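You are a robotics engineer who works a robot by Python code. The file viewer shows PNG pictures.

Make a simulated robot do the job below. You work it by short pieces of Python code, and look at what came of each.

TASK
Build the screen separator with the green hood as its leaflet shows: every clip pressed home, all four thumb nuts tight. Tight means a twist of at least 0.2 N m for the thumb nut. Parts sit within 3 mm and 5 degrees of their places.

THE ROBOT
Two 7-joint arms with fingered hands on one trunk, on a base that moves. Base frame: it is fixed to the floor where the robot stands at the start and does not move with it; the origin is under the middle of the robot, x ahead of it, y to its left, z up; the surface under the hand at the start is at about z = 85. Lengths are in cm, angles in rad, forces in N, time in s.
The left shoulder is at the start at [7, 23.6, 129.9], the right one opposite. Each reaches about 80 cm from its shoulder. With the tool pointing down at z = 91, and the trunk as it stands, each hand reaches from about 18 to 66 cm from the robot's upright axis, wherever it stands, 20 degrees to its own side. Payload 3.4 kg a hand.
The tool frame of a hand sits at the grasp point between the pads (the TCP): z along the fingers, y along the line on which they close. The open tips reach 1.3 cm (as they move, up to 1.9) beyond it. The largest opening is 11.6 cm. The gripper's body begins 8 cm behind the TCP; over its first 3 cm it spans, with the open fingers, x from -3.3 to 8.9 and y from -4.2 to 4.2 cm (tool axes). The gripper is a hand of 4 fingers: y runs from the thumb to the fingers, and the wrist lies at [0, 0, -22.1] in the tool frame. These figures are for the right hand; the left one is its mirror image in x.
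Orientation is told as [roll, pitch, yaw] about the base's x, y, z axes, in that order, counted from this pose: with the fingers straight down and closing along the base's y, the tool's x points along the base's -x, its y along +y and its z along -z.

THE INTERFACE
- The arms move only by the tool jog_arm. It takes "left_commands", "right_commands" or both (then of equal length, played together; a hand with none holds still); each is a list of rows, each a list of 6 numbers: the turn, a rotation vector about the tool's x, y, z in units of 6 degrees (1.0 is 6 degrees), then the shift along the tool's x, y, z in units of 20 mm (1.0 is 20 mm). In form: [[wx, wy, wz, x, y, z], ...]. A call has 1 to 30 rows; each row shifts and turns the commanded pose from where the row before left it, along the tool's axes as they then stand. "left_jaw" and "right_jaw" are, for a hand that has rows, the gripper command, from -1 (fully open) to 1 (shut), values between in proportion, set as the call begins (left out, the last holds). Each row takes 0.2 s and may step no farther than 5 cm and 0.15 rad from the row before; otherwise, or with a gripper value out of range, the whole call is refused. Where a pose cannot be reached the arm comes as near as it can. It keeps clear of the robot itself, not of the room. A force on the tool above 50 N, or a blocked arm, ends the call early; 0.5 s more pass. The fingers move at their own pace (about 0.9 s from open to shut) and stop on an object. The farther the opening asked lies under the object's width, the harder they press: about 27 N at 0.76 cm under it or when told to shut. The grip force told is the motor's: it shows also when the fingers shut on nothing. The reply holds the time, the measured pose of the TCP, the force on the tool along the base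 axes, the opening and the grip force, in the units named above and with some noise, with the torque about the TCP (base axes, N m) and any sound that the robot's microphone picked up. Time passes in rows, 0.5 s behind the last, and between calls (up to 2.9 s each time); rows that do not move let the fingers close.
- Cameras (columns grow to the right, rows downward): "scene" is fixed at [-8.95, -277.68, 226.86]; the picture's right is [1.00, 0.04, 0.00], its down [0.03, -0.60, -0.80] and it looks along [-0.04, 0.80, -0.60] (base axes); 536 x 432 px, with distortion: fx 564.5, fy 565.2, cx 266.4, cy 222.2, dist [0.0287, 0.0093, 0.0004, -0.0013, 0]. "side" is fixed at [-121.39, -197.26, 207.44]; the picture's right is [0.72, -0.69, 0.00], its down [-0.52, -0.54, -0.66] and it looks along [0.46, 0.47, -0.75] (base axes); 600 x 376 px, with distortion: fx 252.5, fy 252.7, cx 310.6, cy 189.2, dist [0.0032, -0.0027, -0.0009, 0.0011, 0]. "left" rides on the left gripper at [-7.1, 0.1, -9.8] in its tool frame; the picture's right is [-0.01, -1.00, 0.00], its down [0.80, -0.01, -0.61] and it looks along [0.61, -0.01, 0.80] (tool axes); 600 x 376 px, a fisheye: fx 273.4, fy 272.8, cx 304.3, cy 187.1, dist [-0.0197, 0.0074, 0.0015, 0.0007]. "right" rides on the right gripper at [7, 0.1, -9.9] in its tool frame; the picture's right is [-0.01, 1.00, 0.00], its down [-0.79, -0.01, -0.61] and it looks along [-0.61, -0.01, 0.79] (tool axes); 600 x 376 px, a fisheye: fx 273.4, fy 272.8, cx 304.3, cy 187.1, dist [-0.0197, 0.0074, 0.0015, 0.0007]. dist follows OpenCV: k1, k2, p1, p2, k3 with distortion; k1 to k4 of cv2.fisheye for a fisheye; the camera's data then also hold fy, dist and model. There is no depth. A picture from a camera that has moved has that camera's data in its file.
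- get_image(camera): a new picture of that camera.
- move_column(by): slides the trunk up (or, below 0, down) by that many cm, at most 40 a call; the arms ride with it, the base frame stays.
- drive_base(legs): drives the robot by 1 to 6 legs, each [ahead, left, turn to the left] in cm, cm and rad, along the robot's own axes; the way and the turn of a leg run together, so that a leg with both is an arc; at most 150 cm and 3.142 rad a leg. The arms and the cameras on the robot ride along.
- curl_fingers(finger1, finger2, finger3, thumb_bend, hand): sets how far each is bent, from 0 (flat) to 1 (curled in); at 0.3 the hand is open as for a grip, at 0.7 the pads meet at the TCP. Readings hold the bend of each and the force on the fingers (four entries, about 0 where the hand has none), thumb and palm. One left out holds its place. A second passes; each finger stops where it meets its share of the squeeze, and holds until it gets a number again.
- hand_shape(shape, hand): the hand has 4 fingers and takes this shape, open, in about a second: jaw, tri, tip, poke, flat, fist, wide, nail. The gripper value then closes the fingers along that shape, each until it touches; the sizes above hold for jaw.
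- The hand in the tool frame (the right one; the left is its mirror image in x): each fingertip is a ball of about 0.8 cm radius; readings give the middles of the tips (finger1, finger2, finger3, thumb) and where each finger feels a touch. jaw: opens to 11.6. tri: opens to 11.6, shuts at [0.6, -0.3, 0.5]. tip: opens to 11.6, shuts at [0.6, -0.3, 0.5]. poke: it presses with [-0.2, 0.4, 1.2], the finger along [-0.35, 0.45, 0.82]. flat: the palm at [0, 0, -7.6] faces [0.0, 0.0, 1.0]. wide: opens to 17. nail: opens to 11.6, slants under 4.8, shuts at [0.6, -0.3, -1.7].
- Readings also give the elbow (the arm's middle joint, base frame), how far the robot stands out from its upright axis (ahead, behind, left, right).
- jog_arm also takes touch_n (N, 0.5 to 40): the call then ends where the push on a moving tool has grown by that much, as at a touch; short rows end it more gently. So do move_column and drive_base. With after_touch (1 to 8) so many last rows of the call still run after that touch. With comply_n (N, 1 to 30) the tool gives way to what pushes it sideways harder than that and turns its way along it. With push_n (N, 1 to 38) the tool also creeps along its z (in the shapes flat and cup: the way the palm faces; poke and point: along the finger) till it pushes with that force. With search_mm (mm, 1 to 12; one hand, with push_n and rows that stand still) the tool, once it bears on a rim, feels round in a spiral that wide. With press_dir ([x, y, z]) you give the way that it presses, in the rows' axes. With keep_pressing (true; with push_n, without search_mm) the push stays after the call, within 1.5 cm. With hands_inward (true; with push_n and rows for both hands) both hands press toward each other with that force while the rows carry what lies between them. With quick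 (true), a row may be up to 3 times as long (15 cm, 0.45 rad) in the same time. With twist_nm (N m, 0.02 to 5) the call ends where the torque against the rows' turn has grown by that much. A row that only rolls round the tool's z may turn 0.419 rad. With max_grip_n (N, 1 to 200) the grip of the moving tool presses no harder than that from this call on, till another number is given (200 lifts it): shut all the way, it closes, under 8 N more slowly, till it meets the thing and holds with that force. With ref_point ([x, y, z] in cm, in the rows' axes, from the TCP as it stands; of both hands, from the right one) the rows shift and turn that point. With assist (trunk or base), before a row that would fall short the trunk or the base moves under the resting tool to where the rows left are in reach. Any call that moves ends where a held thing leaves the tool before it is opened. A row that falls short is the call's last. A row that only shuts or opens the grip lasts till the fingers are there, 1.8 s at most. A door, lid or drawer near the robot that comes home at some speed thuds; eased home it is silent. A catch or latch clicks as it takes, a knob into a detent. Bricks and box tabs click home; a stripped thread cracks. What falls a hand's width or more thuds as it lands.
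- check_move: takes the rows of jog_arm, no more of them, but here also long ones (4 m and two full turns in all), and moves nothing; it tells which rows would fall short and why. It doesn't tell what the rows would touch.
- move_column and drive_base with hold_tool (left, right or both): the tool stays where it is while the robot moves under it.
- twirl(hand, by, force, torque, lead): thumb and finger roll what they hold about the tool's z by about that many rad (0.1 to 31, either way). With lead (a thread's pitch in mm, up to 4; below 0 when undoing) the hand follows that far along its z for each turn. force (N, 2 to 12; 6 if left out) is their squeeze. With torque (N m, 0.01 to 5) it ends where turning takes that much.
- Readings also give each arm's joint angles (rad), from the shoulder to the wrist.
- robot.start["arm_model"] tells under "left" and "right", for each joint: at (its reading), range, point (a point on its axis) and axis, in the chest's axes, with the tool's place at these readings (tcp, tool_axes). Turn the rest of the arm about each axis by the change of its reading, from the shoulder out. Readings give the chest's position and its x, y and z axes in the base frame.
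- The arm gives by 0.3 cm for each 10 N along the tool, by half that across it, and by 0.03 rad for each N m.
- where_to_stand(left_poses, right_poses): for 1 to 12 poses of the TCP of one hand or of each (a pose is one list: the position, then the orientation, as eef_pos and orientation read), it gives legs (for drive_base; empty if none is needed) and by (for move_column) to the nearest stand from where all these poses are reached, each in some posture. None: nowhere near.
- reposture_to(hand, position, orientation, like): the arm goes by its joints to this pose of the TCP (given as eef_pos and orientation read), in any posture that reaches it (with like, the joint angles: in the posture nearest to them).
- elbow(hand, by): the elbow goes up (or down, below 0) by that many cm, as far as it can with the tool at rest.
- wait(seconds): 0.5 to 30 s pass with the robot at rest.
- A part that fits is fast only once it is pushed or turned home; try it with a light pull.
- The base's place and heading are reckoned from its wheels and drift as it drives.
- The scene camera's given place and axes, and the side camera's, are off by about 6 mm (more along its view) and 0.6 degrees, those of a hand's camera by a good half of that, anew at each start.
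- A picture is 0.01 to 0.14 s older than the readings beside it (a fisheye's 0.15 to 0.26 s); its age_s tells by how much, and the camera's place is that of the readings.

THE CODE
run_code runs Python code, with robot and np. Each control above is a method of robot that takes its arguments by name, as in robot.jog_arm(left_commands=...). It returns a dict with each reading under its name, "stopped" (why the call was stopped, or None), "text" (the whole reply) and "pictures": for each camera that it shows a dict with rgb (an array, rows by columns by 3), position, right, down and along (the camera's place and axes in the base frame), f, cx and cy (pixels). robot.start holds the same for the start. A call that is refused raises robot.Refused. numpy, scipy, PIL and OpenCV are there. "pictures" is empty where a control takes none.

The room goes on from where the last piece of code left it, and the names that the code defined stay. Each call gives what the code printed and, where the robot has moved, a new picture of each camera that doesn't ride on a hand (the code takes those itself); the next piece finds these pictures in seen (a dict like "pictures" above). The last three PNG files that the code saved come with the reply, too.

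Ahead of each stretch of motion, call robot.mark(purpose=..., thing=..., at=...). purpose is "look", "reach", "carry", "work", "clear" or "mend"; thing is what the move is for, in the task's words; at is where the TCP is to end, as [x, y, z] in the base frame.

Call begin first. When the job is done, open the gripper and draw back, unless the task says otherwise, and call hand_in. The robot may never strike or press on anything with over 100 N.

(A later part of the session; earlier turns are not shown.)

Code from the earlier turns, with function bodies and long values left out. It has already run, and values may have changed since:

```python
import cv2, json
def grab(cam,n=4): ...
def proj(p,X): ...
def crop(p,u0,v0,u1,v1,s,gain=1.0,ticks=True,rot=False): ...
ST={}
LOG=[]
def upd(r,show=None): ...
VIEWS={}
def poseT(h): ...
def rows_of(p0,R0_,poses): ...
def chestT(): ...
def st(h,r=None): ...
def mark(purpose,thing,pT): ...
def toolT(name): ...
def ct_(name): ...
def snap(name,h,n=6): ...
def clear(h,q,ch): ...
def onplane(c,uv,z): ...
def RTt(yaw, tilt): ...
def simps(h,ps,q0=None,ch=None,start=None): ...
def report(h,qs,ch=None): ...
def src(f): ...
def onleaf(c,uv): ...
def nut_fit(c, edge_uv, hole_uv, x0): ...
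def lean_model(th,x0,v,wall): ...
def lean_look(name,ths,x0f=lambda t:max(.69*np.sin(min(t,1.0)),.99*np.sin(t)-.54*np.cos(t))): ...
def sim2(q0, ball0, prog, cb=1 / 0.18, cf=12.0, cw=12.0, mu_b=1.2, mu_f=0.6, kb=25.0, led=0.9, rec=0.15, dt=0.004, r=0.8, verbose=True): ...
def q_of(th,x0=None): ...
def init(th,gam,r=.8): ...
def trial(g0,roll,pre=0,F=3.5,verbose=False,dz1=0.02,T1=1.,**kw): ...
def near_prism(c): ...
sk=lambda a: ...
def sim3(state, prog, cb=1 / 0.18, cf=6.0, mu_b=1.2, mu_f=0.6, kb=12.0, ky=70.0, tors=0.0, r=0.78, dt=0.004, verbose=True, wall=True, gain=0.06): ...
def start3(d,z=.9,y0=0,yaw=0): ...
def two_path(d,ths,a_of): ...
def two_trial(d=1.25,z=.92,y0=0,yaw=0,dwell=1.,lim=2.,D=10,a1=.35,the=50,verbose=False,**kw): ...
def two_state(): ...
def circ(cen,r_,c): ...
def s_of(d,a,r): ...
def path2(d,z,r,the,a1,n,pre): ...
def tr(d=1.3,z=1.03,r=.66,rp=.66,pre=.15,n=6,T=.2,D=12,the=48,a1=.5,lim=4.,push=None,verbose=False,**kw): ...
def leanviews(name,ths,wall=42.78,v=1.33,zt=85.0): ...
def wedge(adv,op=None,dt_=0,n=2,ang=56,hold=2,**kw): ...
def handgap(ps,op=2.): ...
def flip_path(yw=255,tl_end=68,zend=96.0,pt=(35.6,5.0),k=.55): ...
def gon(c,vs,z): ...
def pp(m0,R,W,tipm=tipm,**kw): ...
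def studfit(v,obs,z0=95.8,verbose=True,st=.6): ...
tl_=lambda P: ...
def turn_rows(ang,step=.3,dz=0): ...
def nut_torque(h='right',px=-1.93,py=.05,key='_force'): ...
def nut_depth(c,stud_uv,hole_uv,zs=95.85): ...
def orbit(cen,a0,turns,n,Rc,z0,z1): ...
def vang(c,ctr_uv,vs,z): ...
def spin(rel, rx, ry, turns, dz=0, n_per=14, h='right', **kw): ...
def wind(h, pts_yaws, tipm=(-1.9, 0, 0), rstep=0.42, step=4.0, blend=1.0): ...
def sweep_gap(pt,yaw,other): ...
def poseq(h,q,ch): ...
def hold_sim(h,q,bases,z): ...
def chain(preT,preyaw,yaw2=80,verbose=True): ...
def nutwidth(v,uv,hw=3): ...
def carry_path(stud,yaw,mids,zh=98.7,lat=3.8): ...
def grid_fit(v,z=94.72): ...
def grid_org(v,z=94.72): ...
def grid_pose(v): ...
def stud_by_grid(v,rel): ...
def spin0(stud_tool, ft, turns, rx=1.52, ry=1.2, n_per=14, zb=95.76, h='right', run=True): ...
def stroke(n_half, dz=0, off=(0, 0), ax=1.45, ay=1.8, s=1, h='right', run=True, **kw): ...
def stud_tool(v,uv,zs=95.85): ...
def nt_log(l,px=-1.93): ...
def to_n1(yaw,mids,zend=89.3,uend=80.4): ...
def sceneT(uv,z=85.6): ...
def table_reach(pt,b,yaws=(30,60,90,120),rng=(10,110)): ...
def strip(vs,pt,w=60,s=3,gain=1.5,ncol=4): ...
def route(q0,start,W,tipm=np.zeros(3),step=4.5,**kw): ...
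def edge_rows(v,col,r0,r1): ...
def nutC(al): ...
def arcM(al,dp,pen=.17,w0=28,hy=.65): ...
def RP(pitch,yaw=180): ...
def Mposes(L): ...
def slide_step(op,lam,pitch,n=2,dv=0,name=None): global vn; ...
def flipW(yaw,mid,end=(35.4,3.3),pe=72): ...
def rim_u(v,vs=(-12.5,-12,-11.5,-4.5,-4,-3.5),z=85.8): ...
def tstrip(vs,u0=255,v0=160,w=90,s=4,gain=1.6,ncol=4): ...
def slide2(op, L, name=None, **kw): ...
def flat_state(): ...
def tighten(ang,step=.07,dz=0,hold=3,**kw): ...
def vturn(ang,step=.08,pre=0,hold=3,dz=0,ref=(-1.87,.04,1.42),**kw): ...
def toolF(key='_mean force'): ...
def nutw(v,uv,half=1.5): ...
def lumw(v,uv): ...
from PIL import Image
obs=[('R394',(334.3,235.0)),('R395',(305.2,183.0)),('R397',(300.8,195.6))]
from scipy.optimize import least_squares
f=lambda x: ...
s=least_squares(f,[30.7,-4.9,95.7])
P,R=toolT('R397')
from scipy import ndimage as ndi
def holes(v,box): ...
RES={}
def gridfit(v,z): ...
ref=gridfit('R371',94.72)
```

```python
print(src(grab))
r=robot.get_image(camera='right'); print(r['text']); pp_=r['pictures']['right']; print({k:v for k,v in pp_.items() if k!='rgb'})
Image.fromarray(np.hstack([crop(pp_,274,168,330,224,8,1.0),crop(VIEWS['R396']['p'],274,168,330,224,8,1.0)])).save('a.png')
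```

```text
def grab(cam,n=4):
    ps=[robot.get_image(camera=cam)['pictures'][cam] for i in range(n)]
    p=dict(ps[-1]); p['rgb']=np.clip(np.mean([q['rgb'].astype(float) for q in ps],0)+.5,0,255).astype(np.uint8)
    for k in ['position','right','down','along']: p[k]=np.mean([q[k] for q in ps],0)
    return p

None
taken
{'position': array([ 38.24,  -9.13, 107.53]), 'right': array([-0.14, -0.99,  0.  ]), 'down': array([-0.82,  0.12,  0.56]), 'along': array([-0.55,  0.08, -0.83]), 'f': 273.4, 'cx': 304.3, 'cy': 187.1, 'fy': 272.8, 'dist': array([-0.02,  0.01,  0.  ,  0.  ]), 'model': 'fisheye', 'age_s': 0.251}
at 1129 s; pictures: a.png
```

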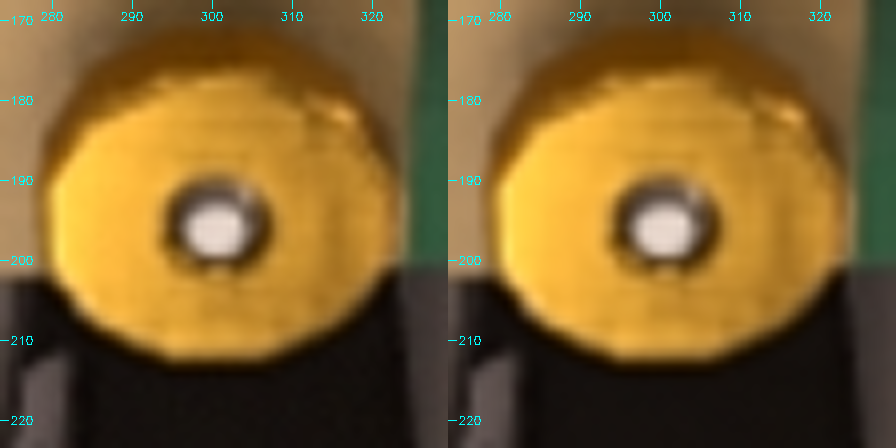

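```python
r=upd(robot.wait(seconds=0.5),'right')
p=snap('R398','right')
Image.fromarray(np.hstack([crop(VIEWS[v]['p'],274,168,330,224,8,1.0) for v in ['R391','R397','R398']])).save('a.png')
```

```text
right t 1129.1 T [32.51 -4.94 97.3 ] rpyT [  0.06   3.15 179.66] F [ 0.1  -0.79  0.6 ] M [ 0.02 -0.01 -0.02] open 11.57 gf 0.1 ff [0.0, 0.0, 0.1, 0.1, 0.0, 0.0]
    q [ 0.71  0.56 -2.18  2.37 -2.85  1.59  1.15] sw 144 elbT [ 58.63 -18.1  123.29] {'leaf': (9.9, 'elbow'), 'wallL': (40.3, 'knuckle'), 'wallB': (25.3, 'elbow'), 'stud': (5.6, 'tip')} chestT [ 19.8   -1.33 142.77] hd 35.5
     ['left_mean force: [0.16, -0.06, 0.15]', 'right_mean force: [0.44, -0.19, -0.29]', 'stops so far: 1']
at 1129 s; pictures: scene, side, a.png
```

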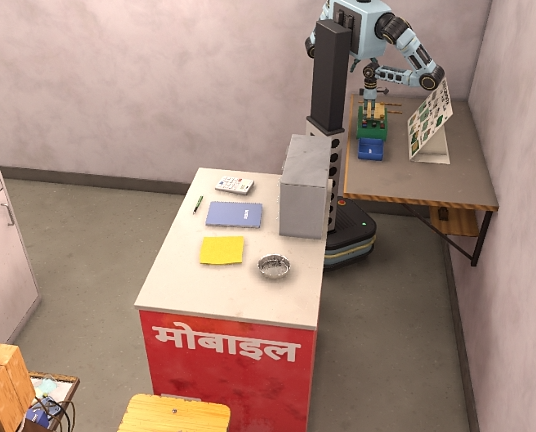

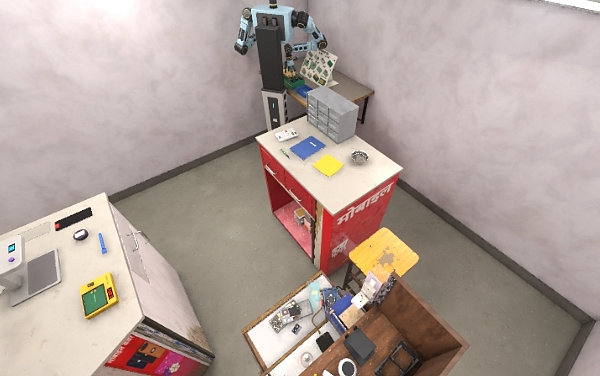

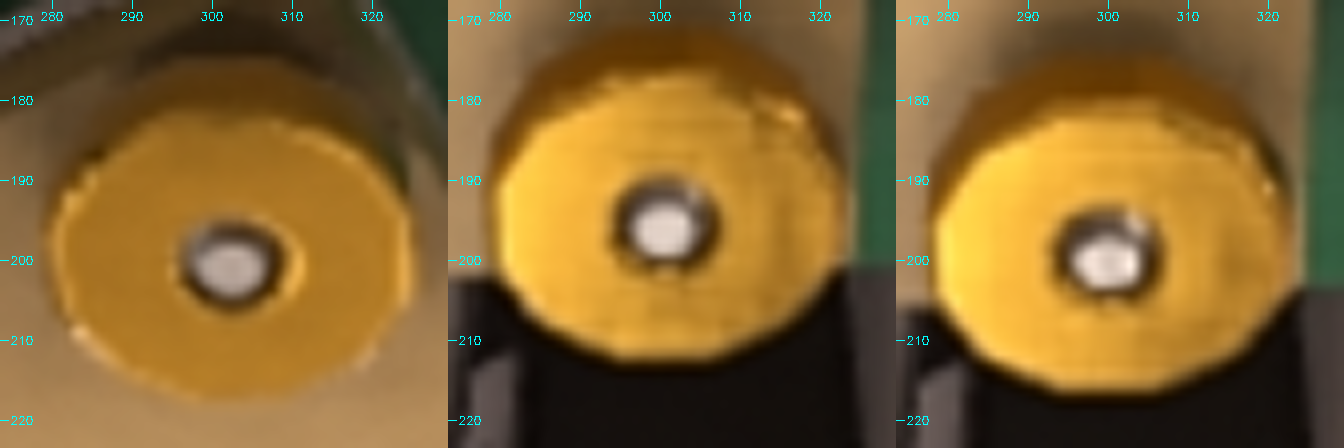

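```python
v='R398'; H=holes(v,(85,55,235,165)); c=ct_(v); X=np.array([onplane(c,h,94.72)[:2] for h in H]); RES[v]=(H,X)
g=gridfit(v,94.72); zz=np.linspace(93.8,95.2,71); z=zz[np.argmin([abs(np.prod(gridfit(v,z_)[:2])-ref[0]*ref[1]) for z_ in zz])]
print(g,z,stud_tool(v,(300.0,199.5),z+1.03))
```

```text
(np.float64(1.1162245853567894), np.float64(0.8992584872730582), np.float64(0.0034726649933706994), np.int64(40)) 94.56 [-1.94 -0.17  1.56]
at 1129 s; pictures: none, as the robot has not moved
```

```python
r=upd(robot.jog_arm(right_commands=[[0,0,0,-0.03,-0.06,0.07],[0]*6,[0]*6]),'right')
p=snap('R399','right')
mark('work','front right thumb nut',poseT('right')[0])
r=upd(robot.hand_shape(shape='flat',hand='right'),'right'); flat_state()
r=upd(robot.jog_arm(right_commands=[[0]*6]*5),'right'); flat_state(); print(toolF(), nut_torque(key='_mean force'))
p=snap('R400','right')
Image.fromarray(np.hstack([crop(VIEWS[v]['p'],262,156,342,236,6,1.0) for v in ['R391','R399','R400']])).save('a.png')
```

```text
right t 1129.8 T [32.5  -4.72 97.15] rpyT [  0.06   3.15 179.66] F [-0.11  0.09 -0.1 ] M [ 0.01 -0.05  0.  ] open 11.57 gf 0.0 ff [0.1, 0.0, 0.0, 0.1, 0.0, 0.0]
    q [ 0.7   0.55 -2.18  2.36 -2.85  1.59  1.15] sw 144 elbT [ 58.45 -18.57 122.99] {'leaf': (9.9, 'elbow'), 'wallL': (40.2, 'knuckle'), 'wallB': (25.5, 'elbow'), 'stud': (5.5, 'tip')} chestT [ 19.79  -1.32 142.77] hd 35.5
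     ['left_mean force: [-0.06, 0.47, 0.2]', 'right_mean force: [-0.3, 0.17, -0.54]', "right joints allow a turn about the tool's z of: [1.745, -4.712]", 'stops so far: 1']
right t 1130.7 T [32.5  -4.72 97.16] rpyT [  0.06   3.15 179.66] F [0.47 0.26 0.9 ] M [0.01 0.03 0.02] open 0.01 gf 0.0 ff [0.0, 2.9, 3.5, 0.0, 0.0, 0.1]
    q [ 0.7   0.55 -2.18  2.36 -2.85  1.59  1.15] sw 144 elbT [ 58.45 -18.57 122.99] {'leaf': (9.9, 'elbow'), 'wallL': (40.2, 'knuckle'), 'wallB': (25.4, 'elbow'), 'stud': (5.5, 'tip')} chestT [ 19.8   -1.31 142.77] hd 35.5
     ['right_touch: [-, [-1.76, 1.21, 1.45], [-1.86, -1.2, 1.4], -]', 'stops so far: 1']
tips [[-1.91, 1.82, 1.46], [-1.92, -1.78, 1.37]] touch [None, [-1.76, 1.21, 1.45], [-1.86, -1.2, 1.4], None]
right t 1132.3 T [32.49 -4.72 97.19] rpyT [ -0.06   3.15 179.54] F [-0.36  1.27  1.2 ] M [ 0.01  0.04 -0.06] open 0.01 gf 0.0 ff [0.1, 8.2, 9.2, 0.0, 0.0, 0.1]
    q [ 0.7   0.55 -2.18  2.36 -2.85  1.59  1.15] sw 144 elbT [ 58.45 -18.57 122.99] {'leaf': (9.9, 'elbow'), 'wallL': (40.1, 'knuckle'), 'wallB': (25.4, 'elbow'), 'stud': (5.5, 'tip')} chestT [ 19.81  -1.31 142.77] hd 35.5
     ['left_mean force: [-0.13, 0.12, -0.12]', 'right_mean force: [0.27, 0.23, 1.23]', 'right_touch: [-, [-1.83, 1.23, 1.35], [-1.93, -1.18, 1.39], -]', "right joints allow a turn about the tool's z of: [1.745, -4.712]", 'stops so far: 1']
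tips [[-1.94, 1.69, 1.4], [-1.9, -1.68, 1.32]] touch [None, [-1.83, 1.23, 1.35], [-1.93, -1.18, 1.39], None]
[ 0.3  -0.26 -1.21] -0.05503735973785107
at 1132 s; pictures: scene, side, a.png
```

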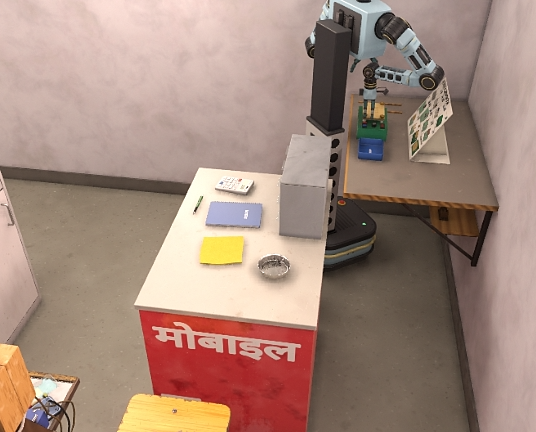

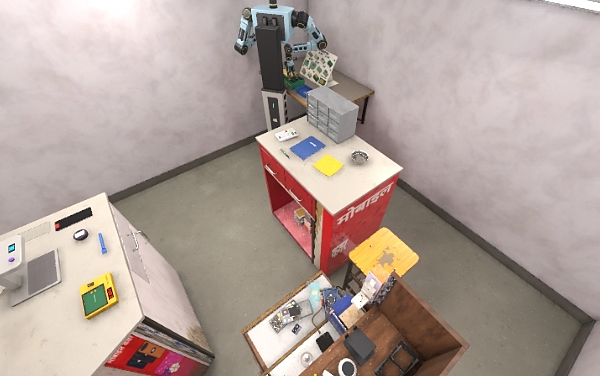

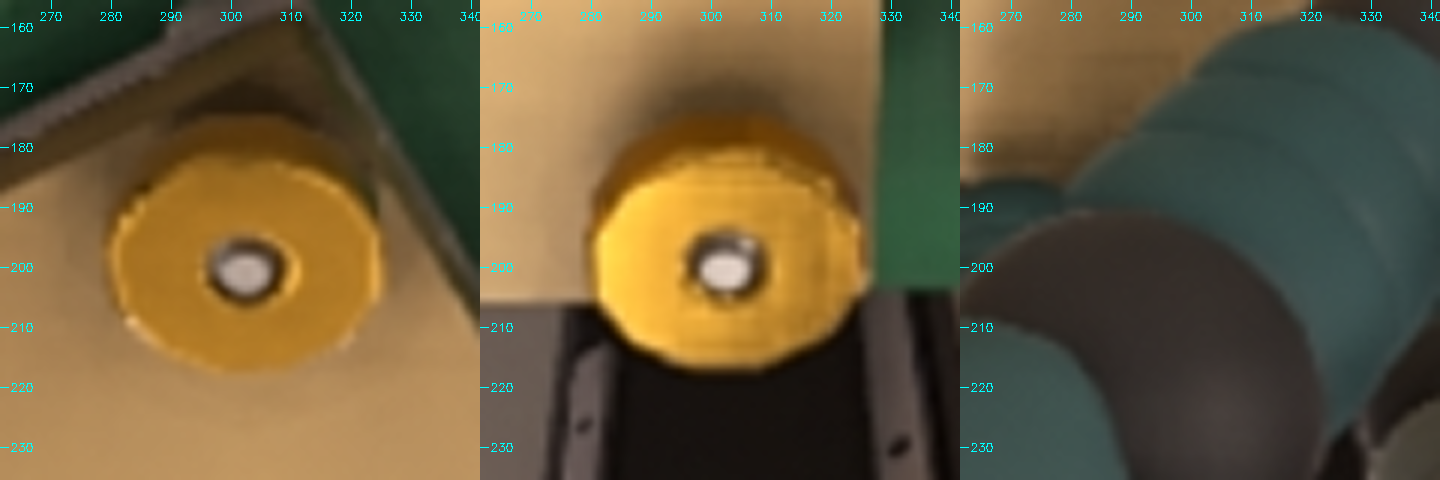

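```python
r=upd(robot.wait(seconds=2.5),'right'); flat_state(); F=toolF(); t0=nut_torque(key='_mean force'); print(F,t0)
ff=ST['right_finger forces']
if abs(F[0])<3 and min(ff[1],ff[2])>14:
    r=vturn(.7,step=.095,hold=0,twist_nm=float(.27+max(0,-t0)*.7),ref=(-1.87,0.,1.40))
    print(toolF('_force'))
```

```text
right t 1134.8 T [32.49 -4.73 97.17] rpyT [  0.17   3.27 179.37] F [ 0.55  1.28 -1.  ] M [ 0.02 -0.01 -0.09] open 0.01 gf 0.1 ff [0.0, 17.9, 18.9, 0.0, 0.0, 0.1]
    q [ 0.7   0.55 -2.18  2.36 -2.85  1.59  1.15] sw 144 elbT [ 58.45 -18.57 122.99] {'leaf': (9.9, 'elbow'), 'wallL': (40.1, 'knuckle'), 'wallB': (25.4, 'elbow'), 'stud': (5.5, 'tip')} chestT [ 19.81  -1.3  142.77] hd 35.5
     ['left_mean force: [0.13, 0.0, -0.01]', 'right_mean force: [0.36, 1.03, 0.0]', 'right_touch: [-, [-1.9, 1.18, 1.46], [-1.88, -1.22, 1.38], -]', 'stops so far: 1']
tips [[-1.93, 1.59, 1.39], [-1.9, -1.68, 1.32]] touch [None, [-1.9, 1.18, 1.46], [-1.88, -1.22, 1.38], None]
[ 0.22 -1.07  0.01] -0.06950640120561224
right t 1136.6 T [32.29 -5.4  97.22] rpyT [  0.     2.92 159.32] F [0.69 0.09 0.5 ] M [0.03 0.   0.29] open 0.01 gf 0.0 ff [0.0, 23.3, 24.5, 0.0, 0.1, 0.0]
    q [ 0.68  0.57 -2.17  2.36 -2.86  1.59  1.49] sw 146 elbT [ 58.34 -19.03 122.69] {'leaf': (10.0, 'elbow'), 'wallL': (40.5, 'knuckle'), 'wallB': (25.7, 'elbow'), 'stud': (5.2, 'tip')} chestT [ 19.82  -1.29 142.8 ] hd 35.5
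    STOPPED: stopped in row 6 (right hand): the torque grew by the amount asked; the commanded pose is now the measured one
     ['right_touch: [-, [-1.92, 1.22, 1.41], [-1.8, -1.17, 1.39], -]', "right joints allow a turn about the tool's z of: [1.396, -5.061]", 'stops so far: 1', 'stopped in row 6 (right hand): the torque grew by the amount asked; the commanded pose is now the measured one']
tips [[-1.93, 1.59, 1.39], [-1.9, -1.68, 1.32]] touch [None, [-1.92, 1.22, 1.41], [-1.8, -1.17, 1.39], None]
torque 0.296 
[ 0.64 -0.33 -0.47]
at 1137 s; pictures: scene, side
```

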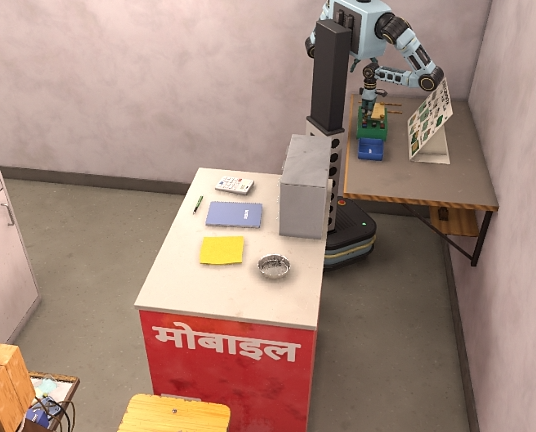

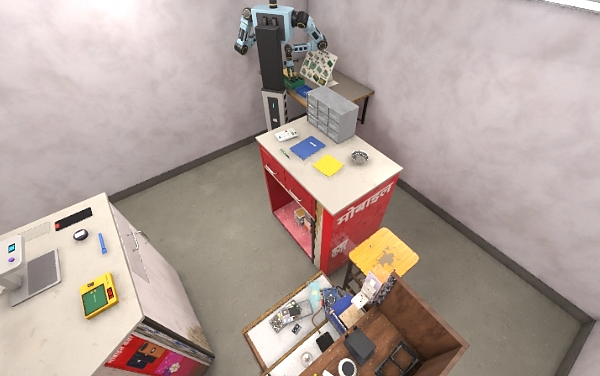

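```python
PE=np.array([33.5,-5.5,108.5])
mark('clear','front right thumb nut',PE)
r=upd(robot.hand_shape(shape='jaw',hand='right'),'right')
p=snap('R401','right'); Image.fromarray(p['rgb']).save('a.png')
q0=np.array(ST['right_joint angles']); start=poseT('right')
ps,qs=route(q0,start,[(start[0]+[0,0,4.],162,3.),(PE,178,0)],step=3.5,blend=2.)
report('right',qs)
rows=rows_of(*start,ps); print(robot.check_move(right_commands=rows)['text'])
```

```text
right t 1137.5 T [32.27 -5.45 97.21] rpyT [ -0.11   2.98 158.98] F [ 0.61 -0.02 -0.2 ] M [ 0.   -0.02  0.02] open 11.59 gf 0.1 ff [0.0, 0.0, 0.0, 0.0, 0.0, 0.0]
    q [ 0.68  0.57 -2.16  2.36 -2.86  1.59  1.49] sw 147 elbT [ 58.14 -19.1  122.56] {'leaf': (10.0, 'elbow'), 'wallL': (40.5, 'knuckle'), 'wallB': (25.8, 'elbow'), 'stud': (5.2, 'tip')} chestT [ 19.8   -1.33 142.79] hd 35.5
     ['stops so far: 1']
5 sw [146, 146, 148, 148, 148]
   leaf [(9.9, 'el'), (9.9, 'el'), (10.0, 'el'), (10.0, 'el'), (10.0, 'el')]
   wall (25.5, 'elbow') q [ 0.64  0.54 -2.08  2.48 -2.82  1.72  1.16] {'sFR': 1.78}
right [0.64, 0.54, -2.08, 2.48, -2.82, 1.72, 1.16] sw 148 {'wallL': (39.5, 'knuckle'), 'leaf': (9.9, 'elbow')} margin 0.02 j5 minq2 0.54 minq4 2.41
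right hand would fall short: row 3, 4, 5 (row 3: joint 4 at its end (1 is at the shoulder); short by 2.8 cm and 0.105 rad; no clear posture reaches the last pose from here; it does with the base -20.0 cm ahead and 0.0 to the left; it does with the tool turned by [-0.314, 0.419, 0.0] rad about the base axes; with assist the robot looks for a place from which the rows are in reach)
right fingertips at the last pose, as now bent (base frame): [[33.6, -15.6, 107.8], [29.8, -15.0, 107.8], [31.8, -2.4, 107.8], [35.5, -3.3, 107.7]]
at 1137 s; pictures: scene, side, a.png
```

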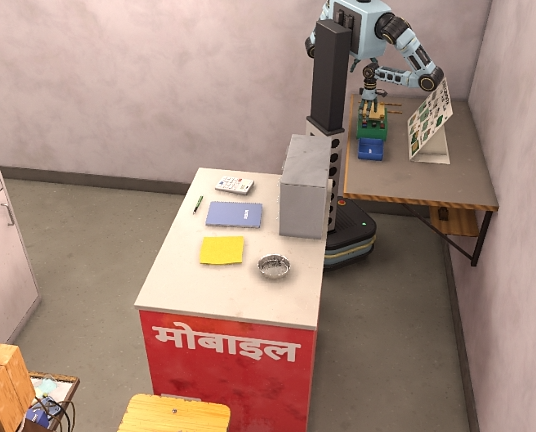

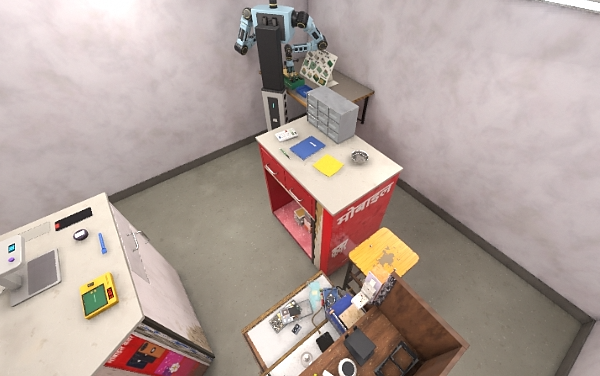

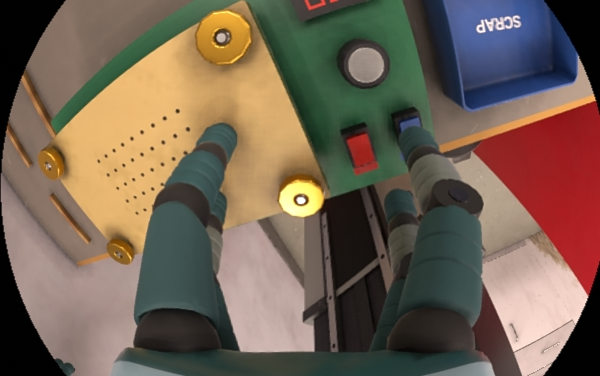

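```python
print(r['text'])
print([ (l.get('time'),l.get('stopped')) for l in LOG if l.get('stopped') and ('column' in str(l.get('stopped')) or 'trunk' in str(l.get('stopped')))])
print(max(l['chest'][2] if 'chest' in l else 0 for l in LOG) if 'chest' in ST else list(ST.keys()))
```

```text
time: 1137.5
left_eef_pos: [32.93, 29.39, 104.16]
left_orientation: [-0.003, -0.004, -1.699]
left_force: [-0.3, 0.2, 0.2]
left_moment: [-0.02, 0.02, 0.01]
left_opening: 12.94
left_gripper_force: 0.0
left_shape: wide
left_bend: [0.24, 0.24, 0.24, 0.31]
left_finger forces: [0.1, 0.0, 0.1, 0.1, 0.0, 0.1]
left_fingertips: [[-1.91, 7.26, 0.12], [1.83, 7.24, 0.15], [1.96, -7.16, 0.09], [-1.84, -7.28, 0.04]]
left_joint angles: [-0.382, 0.389, -0.166, 2.414, 0.314, -1.939, -0.197]
left_elbow: [3.78, 26.61, 118.0]
right_eef_pos: [31.45, -8.69, 97.21]
right_orientation: [-0.002, 0.052, 2.65]
right_force: [0.6, -0.1, -0.2]
right_moment: [0.0, -0.02, 0.02]
right_opening: 11.59
right_gripper_force: 0.1
right_shape: jaw
right_bend: [0.31, 0.31, 0.32, 0.27]
right_finger forces: [0.0, 0.0, 0.0, 0.0, 0.0, 0.0]
right_fingertips: [[1.9, 6.38, 0.64], [-1.89, 6.41, 0.58], [-1.88, -6.34, 0.58], [1.9, -6.03, 0.59]]
right_joint angles: [0.675, 0.574, -2.164, 2.363, -2.862, 1.595, 1.491]
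right_elbow: [55.42, -25.45, 122.56]
trunk travel left (down, up): [-93.4, 0.6]
robot x, y, heading: [19.62, -3.33, 0.495]
stands out: [35.4, 26.3, 39.9, 43.7]
chest position: [19.59, -3.05, 142.79]
chest axes: [[0.8801, 0.4749, -0.0009], [-0.4749, 0.8801, -0.0002], [0.0007, 0.0006, 1.0]]
stops so far: 1
[]
['stopped', 'time', 'left_eef_pos', 'left_orientation', 'left_force', 'left_moment', 'left_opening', 'left_gripper_force', 'left_shape', 'left_bend', 'left_finger forces', 'left_fingertips', 'left_joint angles', 'left_elbow', 'right_eef_pos', 'right_orientation', 'right_force', 'right_moment', 'right_opening', 'right_gripper_force', 'right_shape', 'right_bend', 'right_finger forces', 'right_fingertips', 'right_joint angles', 'right_elbow', 'trunk travel left (down, up)', 'robot x, y, heading', 'stands out', 'chest position', 'chest axes', 'arm_model', "left joints allow a turn about the tool's z of", 'left_mean force', 'left_touch', 'right_mean force', 'stopped in row 9 (left hand)', 'heard', 'stopped in row 11 (left hand)', 'stopped in row 10 (left hand)', 'stopped in row 12 (left hand)', 'stops so far', 'stopped in leg 1', "right joints allow a turn about the tool's z of", 'cut short', 'right_touch', 'stopped in row 8 (left hand)', 'stopped in row 5 (right hand)', 'stopped in row 6 (right hand)', 'stopped in row 4 (right hand)', 'stopped in row 8 (right hand)', 'stopped in row 7 (left hand)', 'stopped in row 15 (right hand)', 'stopped in row 15 (left hand)', 'stopped in row 16 (left hand)', 'stopped in row 17 (right hand)', 'stopped in row 5 (left hand)', 'stopped in row 7 (right hand)', 'stopped in row 11 (right hand)', 'stopped in row 9 (right hand)', 'stopped in row 12 (right hand)', 'stopped in row 1 (right hand)', 'stopped in row 10 (right hand)', 'stopped in row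 13 (right hand)']
at 1137 s; pictures: none, as the robot has not moved
```

```python
start=poseT('right'); q0=np.array(ST['right_joint angles'])
for PE,yw in [(np.array([35.,6.,108.]),178),(np.array([33.,8.,110.]),180),(np.array([37.,7.,109.]),185)]:
    ps,qs=route(q0,start,[(start[0]+[0.2,0.7,3.],161,3.),(PE,yw,0)],step=3.5,blend=2.)
    report('right',qs)
    rows=rows_of(*start,ps); print(robot.check_move(right_commands=rows)['text']); print([p_[0].round(1).tolist() for p_ in ps]); print()
```

```text
6 sw [145, 139, 132, 127, 123, 121]
   leaf [(9.9, 'el'), (9.9, 'el'), (10.0, 'el'), (10.3, 'el'), (10.8, 'el'), (11.2, 'el')]
   wall (23.4, 'elbow') q [ 0.92  0.37 -1.74  2.41 -2.28  1.76  1.11] {'sFR': 1.84}
right [0.92, 0.37, -1.74, 2.41, -2.28, 1.76, 1.11] sw 121 {'wallL': (29.3, 'knuckle'), 'leaf': (9.9, 'elbow')} margin 0.03 j5 minq2 0.37 minq4 2.41
right hand would fall short: row 3, 4, 5, 6 (row 3: the arm would meet the robot's body; short by 3.3 cm and 0.07 rad; another posture of the arm reaches the last pose; with assist the robot looks for a place from which the rows are in reach)
right fingertips at the last pose, as now bent (base frame): [[36.5, -4.3, 107.3], [32.7, -3.7, 107.3], [34.7, 8.8, 107.3], [38.4, 7.9, 107.2]]
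[[32.4, -5.1, 98.8], [32.8, -3.2, 101.3], [33.4, -0.6, 103.2], [34.1, 2.0, 105.1], [34.7, 4.7, 107.0], [35.0, 6.0, 108.0]]

7 sw [145, 140, 135, 131, 127, 125, 124]
   leaf [(9.9, 'el'), (9.9, 'el'), (9.9, 'el'), (10.2, 'el'), (10.6, 'el'), (11.3, 'el'), (11.6, 'el')]
   wall (25.0, 'elbow') q [ 0.9   0.24 -1.67  2.36 -2.23  1.84  1.11] {'sFR': 1.79}
right [0.9, 0.24, -1.67, 2.36, -2.23, 1.84, 1.11] sw 124 {'wallL': (27.4, 'knuckle'), 'leaf': (9.9, 'elbow')} margin 0.03 j5 minq2 0.24 minq4 2.36
right hand would fall short: row 3, 4, 5, 6, 7 (row 3: the arm would meet the robot's body; short by 3.0 cm and 0.07 rad; no clear posture reaches the last pose from here; it does with the base -7.1 cm ahead and 7.1 to the left; it does with the tool turned by [-0.262, 0.035, 0.0] rad about the base axes; with assist the robot looks for a place from which the rows are in reach)
right fingertips at the last pose, as now bent (base frame): [[35.0, -2.1, 109.3], [31.2, -1.6, 109.3], [32.8, 11.0, 109.3], [36.5, 10.2, 109.2]]
[[32.4, -5.1, 98.8], [32.5, -3.4, 101.2], [32.6, -0.9, 103.2], [32.7, 1.7, 105.1], [32.8, 4.2, 107.1], [32.9, 6.7, 109.0], [33.0, 8.0, 110.0]]

7 sw [145, 139, 132, 126, 121, 117, 116]
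   leaf [(9.9, 'el'), (9.9, 'el'), (10.0, 'el'), (10.4, 'el'), (11.0, 'el'), (11.8, 'el'), (12.2, 'el')]
   wall (22.0, 'elbow') q [ 1.    0.4  -1.71  2.4  -2.19  1.72  0.95] {'sFR': 1.74}
right [1.0, 0.4, -1.71, 2.4, -2.19, 1.72, 0.95] sw 116 {'wallL': (28.3, 'knuckle'), 'leaf': (9.9, 'elbow')} margin 0.03 j5 minq2 0.40 minq4 2.40
right hand would fall short: row 3, 4, 5, 6, 7 (row 3: the arm would meet the robot's body; short by 2.5 cm and 0.07 rad; another posture of the arm reaches the last pose; with assist the robot looks for a place from which the rows are in reach)
right fingertips at the last pose, as now bent (base frame): [[39.4, -3.5, 108.3], [35.6, -3.3, 108.3], [36.0, 9.4, 108.3], [39.8, 8.9, 108.2]]
[[32.4, -5.1, 98.7], [32.9, -3.6, 101.1], [33.8, -1.2, 102.8], [34.7, 1.1, 104.6], [35.6, 3.5, 106.4], [36.5, 5.8, 108.1], [37.0, 7.0, 109.0]]
at 1137 s; pictures: scene, side
```

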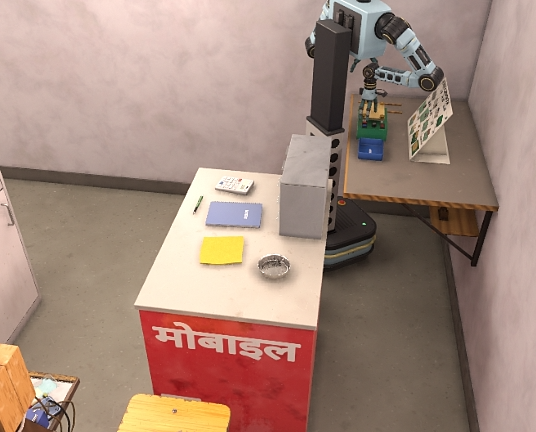

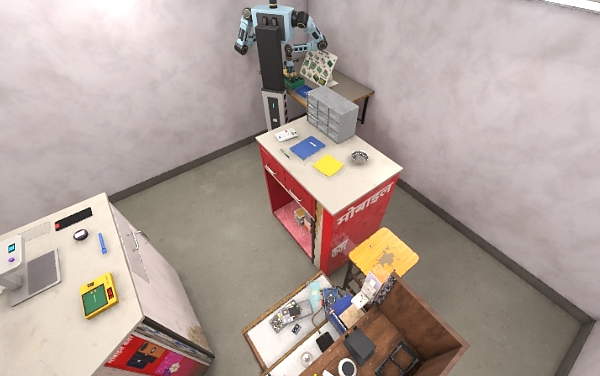

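```python
def tryout(Wr,yw,tl):
    R=RTt(yw,tl); PE=np.array(Wr)+22.1*R[:,2]
    ps=pp(start[0],start[1],[(start[0]+[0.2,0.3,3.2],160,3.),(PE,yw,tl)],tipm=np.zeros(3),step=3.5,rstep=.14,blend=1.5)
    rows=rows_of(*start,ps); t=robot.check_move(right_commands=rows)['text'].split('\n')[0]
    qs=simps('right',ps,q0=q0,start=start); cl=[clear('right',q_,chestT())['leaf'][0] for q_ in qs]
    tips=np.array([[p_+R_@np.array([x,y,.6]) for x in(-1.9,1.9) for y in(-6.4,6.4)] for p_,R_ in ps])
    print(Wr,yw,tl,'PE',PE.round(1),len(ps),'leaf',min(cl),'tipz',tips[:,:,2].min(1).round(1).tolist(),'\n    ',t[:170]); return ps,rows
print(RTt(180,30)[:,2])
for a in [((37,-2,124),180,-35),((39,0,125),180,-40),((40,1,126),180,-45),((44,3,129),185,0),((42,1,128),180,-20),((37,-2,124),180,35)]:
    tryout(*a)
```

```text
[ 0.5  -0.   -0.87]
(37, -2, 124) 180 -35 PE [ 24.3  -2.  105.9] 8 leaf 9.9 tipz [98.1, 100.2, 100.8, 101.5, 102.2, 103.0, 103.9, 104.3] 
     right hand would fall short: row 3, 4, 5, 6, 7, 8 (row 3: the arm would meet the robot's body; short by 0.8 cm and 0.052 rad; no clear posture reaches the last pose from 
(39, 0, 125) 180 -40 PE [ 24.8   0.  108.1] 8 leaf 9.9 tipz [98.2, 100.4, 101.4, 102.4, 103.4, 104.6, 105.8, 106.4] 
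     right hand would fall short: row 3, 4, 5, 6, 7, 8 (row 3: the arm would meet the robot's body; short by 1.6 cm and 0.105 rad; another posture of the arm reaches the last 
(40, 1, 126) 180 -45 PE [ 24.4   1.  110.4] 9 leaf 9.9 tipz [98.1, 100.4, 101.6, 102.7, 103.9, 105.2, 106.5, 107.9, 108.6] 
     right hand would fall short: row 3, 4, 5, 6, 7, 8, 9 (row 3: the arm would meet the robot's body; short by 1.8 cm and 0.105 rad; another posture of the arm reaches the la
(44, 3, 129) 185 0 PE [ 44.    3.  106.9] 7 leaf 9.9 tipz [98.1, 100.3, 101.6, 103.0, 104.3, 105.6, 106.3] 
     right hand would fall short: row 3, 4, 5, 6, 7 (row 3: the arm would meet the robot's body; short by 2.3 cm and 0.07 rad; another posture of the arm reaches the last pose
(42, 1, 128) 180 -20 PE [ 34.4   1.  107.2] 6 leaf 9.9 tipz [98.1, 100.6, 102.1, 103.6, 105.2, 106.0] 
     right hand would fall short: row 3, 4, 5, 6 (row 3: joint 4 at its end (1 is at the shoulder); short by 2.3 cm and 0.14 rad; the last pose is in reach with the trunk move
(37, -2, 124) 180 35 PE [ 49.7  -2.  105.9] 8 leaf 9.9 tipz [98.0, 100.0, 100.7, 101.4, 102.2, 103.0, 103.9, 104.3] 
     right hand would fall short: row 4, 5 (row 4: the arm would meet the robot's body; short by 3.1 cm and 0.105 rad; the last pose is in reach with the trunk moved by -40.0
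at 1137 s; pictures: scene, side
```

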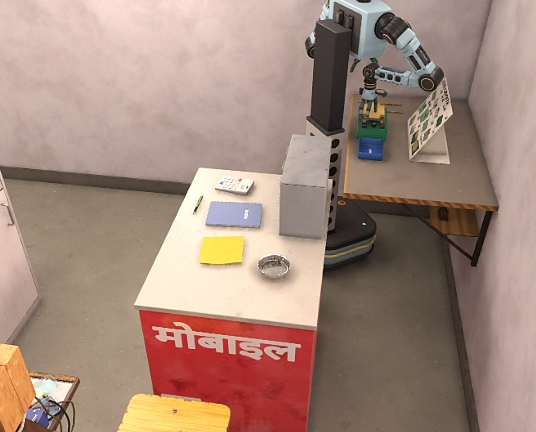

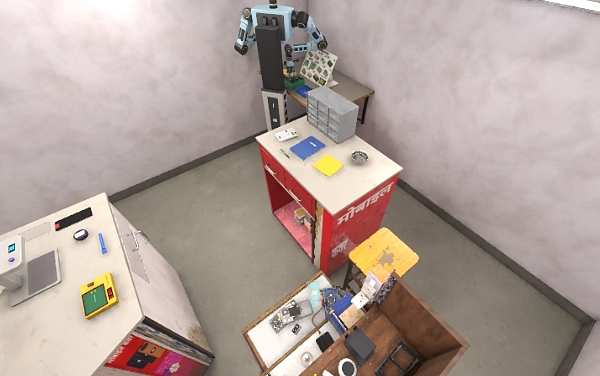

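```python
def tryW(W):
    ps=pp(start[0],start[1],W,tipm=np.zeros(3),step=3.5,rstep=.14,blend=1.2)
    rows=rows_of(*start,ps); t=robot.check_move(right_commands=rows)['text'].split('\n')[0]
    qs=simps('right',ps,q0=q0,start=start); cl=[clear('right',q_,chestT())['leaf'] for q_ in qs]
    tips=np.array([[p_+R_@np.array([x,y,.6]) for x in(-1.9,1.9) for y in(-6.4,6.4)] for p_,R_ in ps])
    print([(np.round(w[0],1).tolist(),w[1],w[2]) for w in W],len(ps),'leaf',min(cl),'tipz',tips[:,:,2].min(1).round(1).tolist(),'\n    ',t[:170]); return ps,rows
s0=start[0]
C=[[(s0+[0.3,0.2,2.6],161,3.),((38.5,-1.,101.6),172,3.),((43,5,106),185,0),((44,8,109),190,0)],
   [(s0+[0.3,0.2,2.6],161,3.),((39,-2.,102),172,0.),((44,2,106),180,-5),((44,7,110),185,-12)],
   [(s0+[0.3,0.2,2.6],161,3.),((38.5,-1.,101.6),175,0.),((38,3,104),180,-12),((32,7,110),185,-32)],
   [(s0+[0.,0.2,2.6],161,0.),((28,-4.,101.),170,-18.),((21,-2,105),178,-42)],
   [(s0+[0.,0.2,2.6],161,0.),((29,-3.,101.),170,-18.),((24,1,107),178,-45)]]
OUT=[tryW(W) for W in C]
```

```text
[([32.6, -5.3, 99.8], 161, 3.0), ([38.5, -1.0, 101.6], 172, 3.0), ([43, 5, 106], 185, 0), ([44, 8, 109], 190, 0)] 8 leaf (9.9, 'elbow') tipz [98.1, 99.7, 100.5, 101.7, 103.4, 105.1, 107.3, 108.4] 
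     right hand would fall short: row 4, 5, 6, 7, 8 (row 4: the arm would meet the robot's body; short by 2.3 cm and 0.052 rad; another posture of the arm reaches the last pos
[([32.6, -5.3, 99.8], 161, 3.0), ([39.0, -2.0, 102.0], 172, 0.0), ([44, 2, 106], 180, -5), ([44, 7, 110], 185, -12)] 8 leaf (9.9, 'elbow') tipz [98.2, 99.9, 100.9, 102.4, 104.1, 106.0, 108.0, 109.0] 
     right hand would fall short: row 3, 4, 5, 6, 7, 8 (row 3: the arm would meet the robot's body; short by 0.7 cm and 0.017 rad; another posture of the arm reaches the last 
[([32.6, -5.3, 99.8], 161, 3.0), ([38.5, -1.0, 101.6], 175, 0.0), ([38, 3, 104], 180, -12), ([32, 7, 110], 185, -32)] 9 leaf (9.9, 'elbow') tipz [98.1, 99.6, 100.4, 101.3, 102.4, 103.9, 105.7, 107.5, 108.5] 
     every row is in reach
[([32.3, -5.3, 99.8], 161, 0.0), ([28.0, -4.0, 101.0], 170, -18.0), ([21, -2, 105], 178, -42)] 8 leaf (10.0, 'elbow') tipz [98.1, 99.3, 99.6, 99.9, 100.7, 101.7, 102.7, 103.3] 
     every row is in reach
[([32.3, -5.3, 99.8], 161, 0.0), ([29.0, -3.0, 101.0], 170, -18.0), ([24, 1, 107], 178, -45)] 8 leaf (10.0, 'elbow') tipz [98.2, 99.3, 99.6, 100.1, 101.4, 102.9, 104.4, 105.2] 
     every row is in reach
at 1137 s; pictures: scene, side
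```

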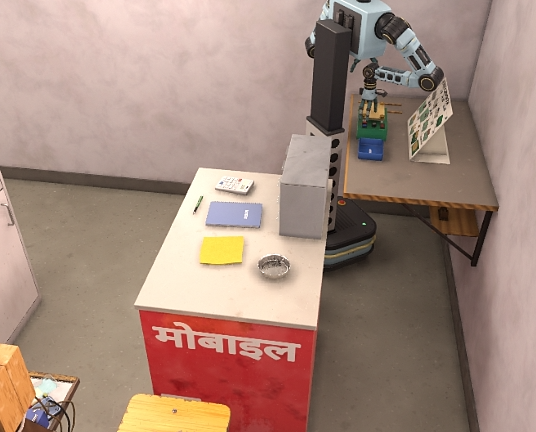

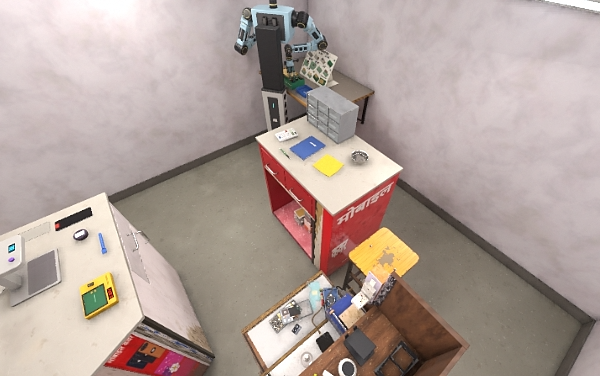

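```python
ps,rows=OUT[4]
mark('clear','screen separator',ps[-1][0])
r=upd(robot.jog_arm(right_commands=rows+[[0]*6]*2),'right'); st('left')
pr=grab('right',4); pl=grab('left',4); sc=grab('scene',8); sd=grab('side',8)
Image.fromarray(np.vstack([pr['rgb'],pl['rgb']])).save('a.png')
Image.fromarray(np.hstack([crop(sc,335,60,475,200,5,1.0),crop(sd,265,40,365,140,7,1.0)])).save('b.png')
Image.fromarray(np.hstack([crop(VIEWS['R394']['p'],120,20,480,260,3,1.0)])).save('c.png')
```

```text
right t 1139.6 T [ 24.07   1.   107.04] rpyT [ -0.23 -44.86 178.4 ] F [-0.12  0.19 -0.1 ] M [0.01 0.   0.  ] open 11.57 gf 0.0 ff [0.0, 0.0, 0.0, 0.0, 0.0, 0.0]
    q [ 0.95  0.68 -1.99  2.4  -1.95  0.85  0.72] sw 114 elbT [ 62.63 -18.4  128.69] {'leaf': (12.0, 'elbow'), 'wallL': (34.4, 'knuckle'), 'wallB': (21.1, 'elbow'), 'stud': (10.6, 'tip')} chestT [ 19.82  -1.31 142.73] hd 35.5
     ['left_mean force: [-0.17, 0.09, 0.1]', 'right_mean force: [-0.78, 0.25, 0.46]', "right joints allow a turn about the tool's z of: [2.443, -5.061]", 'stops so far: 1']
left t 1139.6 T [ 29.02  32.54 104.16] rpyT [ -0.29  -0.23 -90.2 ] F [0.55 0.47 0.4 ] M [-0.03 -0.01  0.01] open 12.94 gf 0.1 ff [0.0, 0.0, 0.0, 0.1, 0.0, 0.0]
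    q [-0.38  0.39 -0.17  2.42  0.31 -1.94 -0.2 ] sw 158 elbT [  0.36  25.61 117.95] {'leaf': (30.4, 'tip'), 'wallL': (6.1, 'hand'), 'wallB': (53.1, 'tip'), 'stud': (21.0, 'tip')} chestT [ 19.82  -1.31 142.73] hd 35.5
at 1140 s; pictures: scene, side, a.png, b.png, c.png
```

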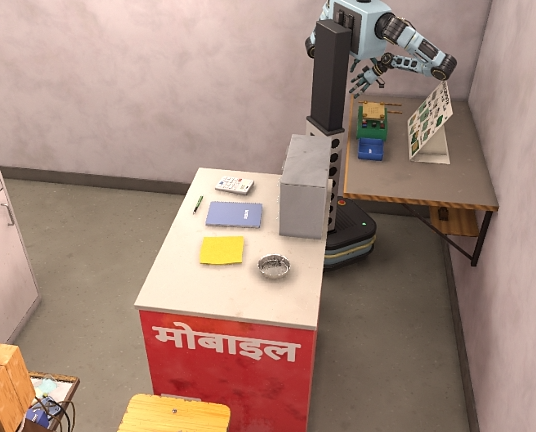

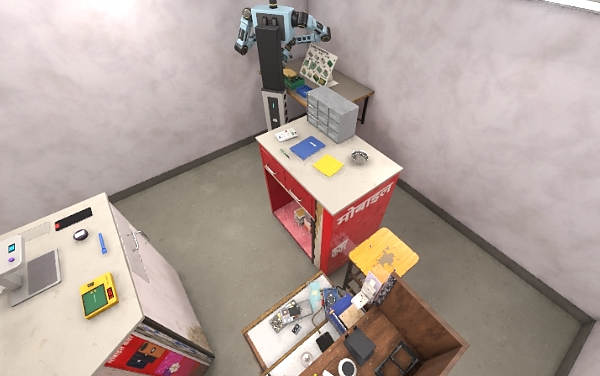

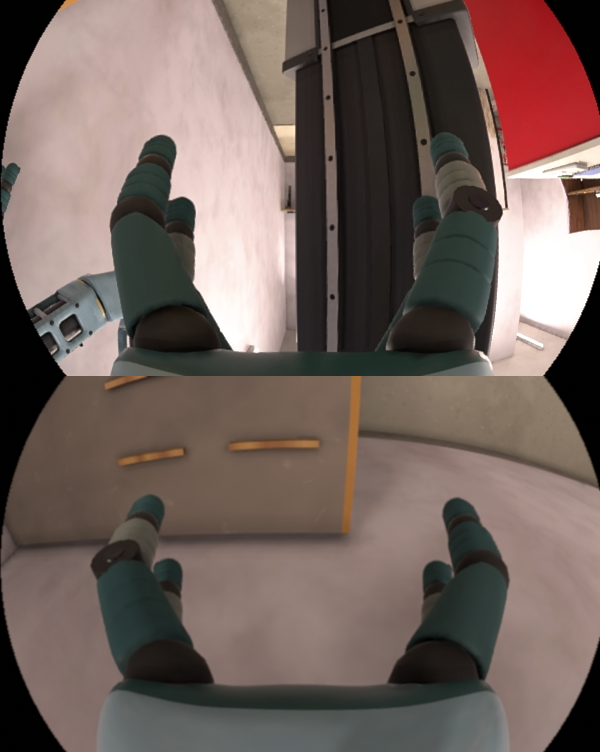

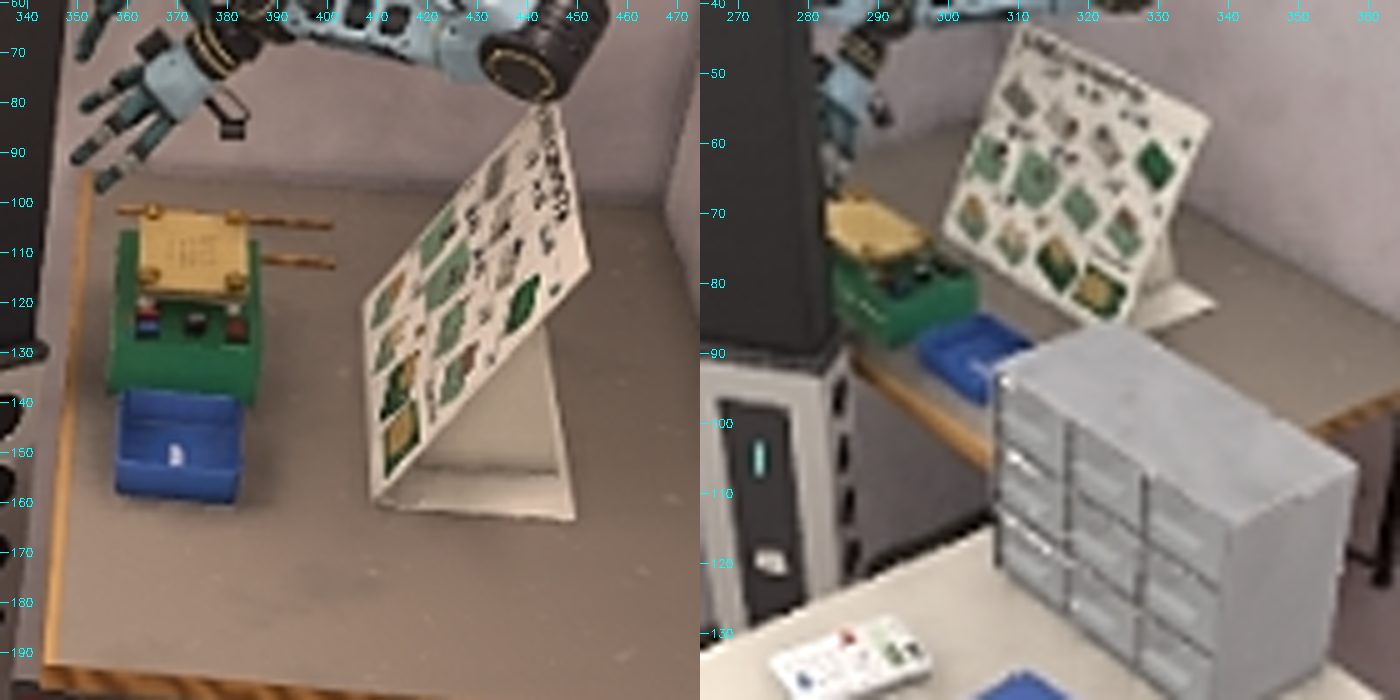

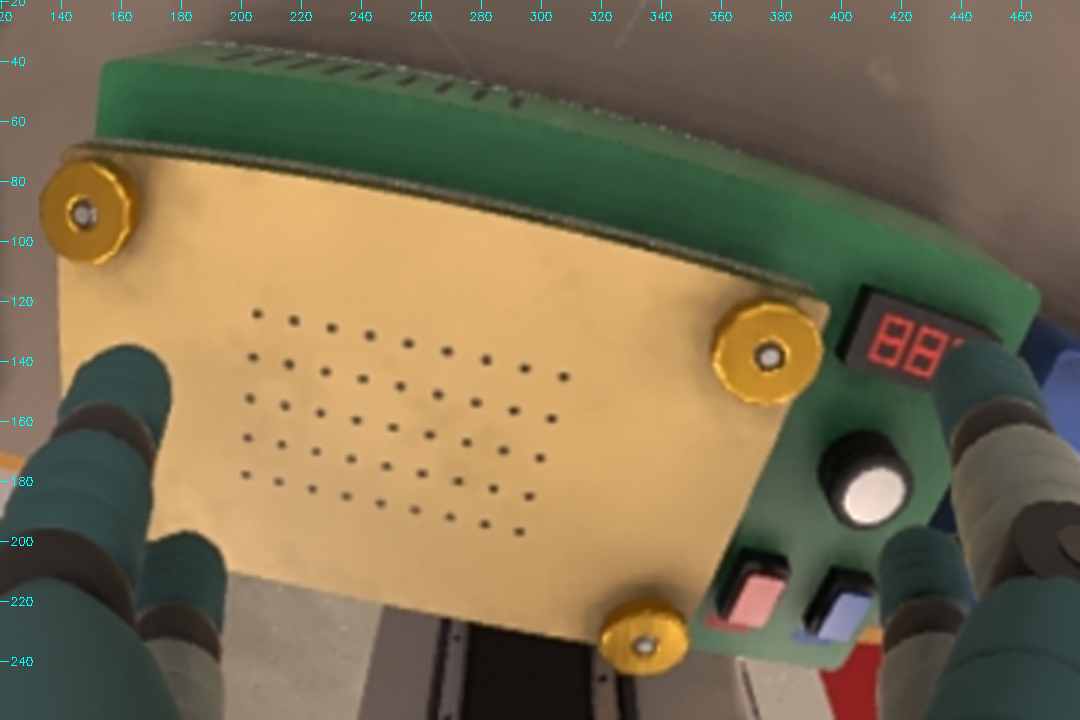

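```python
s0p=robot.start['pictures']
Image.fromarray(np.hstack([s0p['scene']['rgb'],sc['rgb']])).save('a.png')
Image.fromarray(np.hstack([crop(s0p['scene'],335,60,505,240,4,1.0),crop(sc,335,60,505,240,4,1.0)])).save('b.png')
Image.fromarray(np.vstack([s0p['side']['rgb'],sd['rgb']])).save('c.png')
```

```text
at 1140 s; pictures: a.png, b.png, c.png
```

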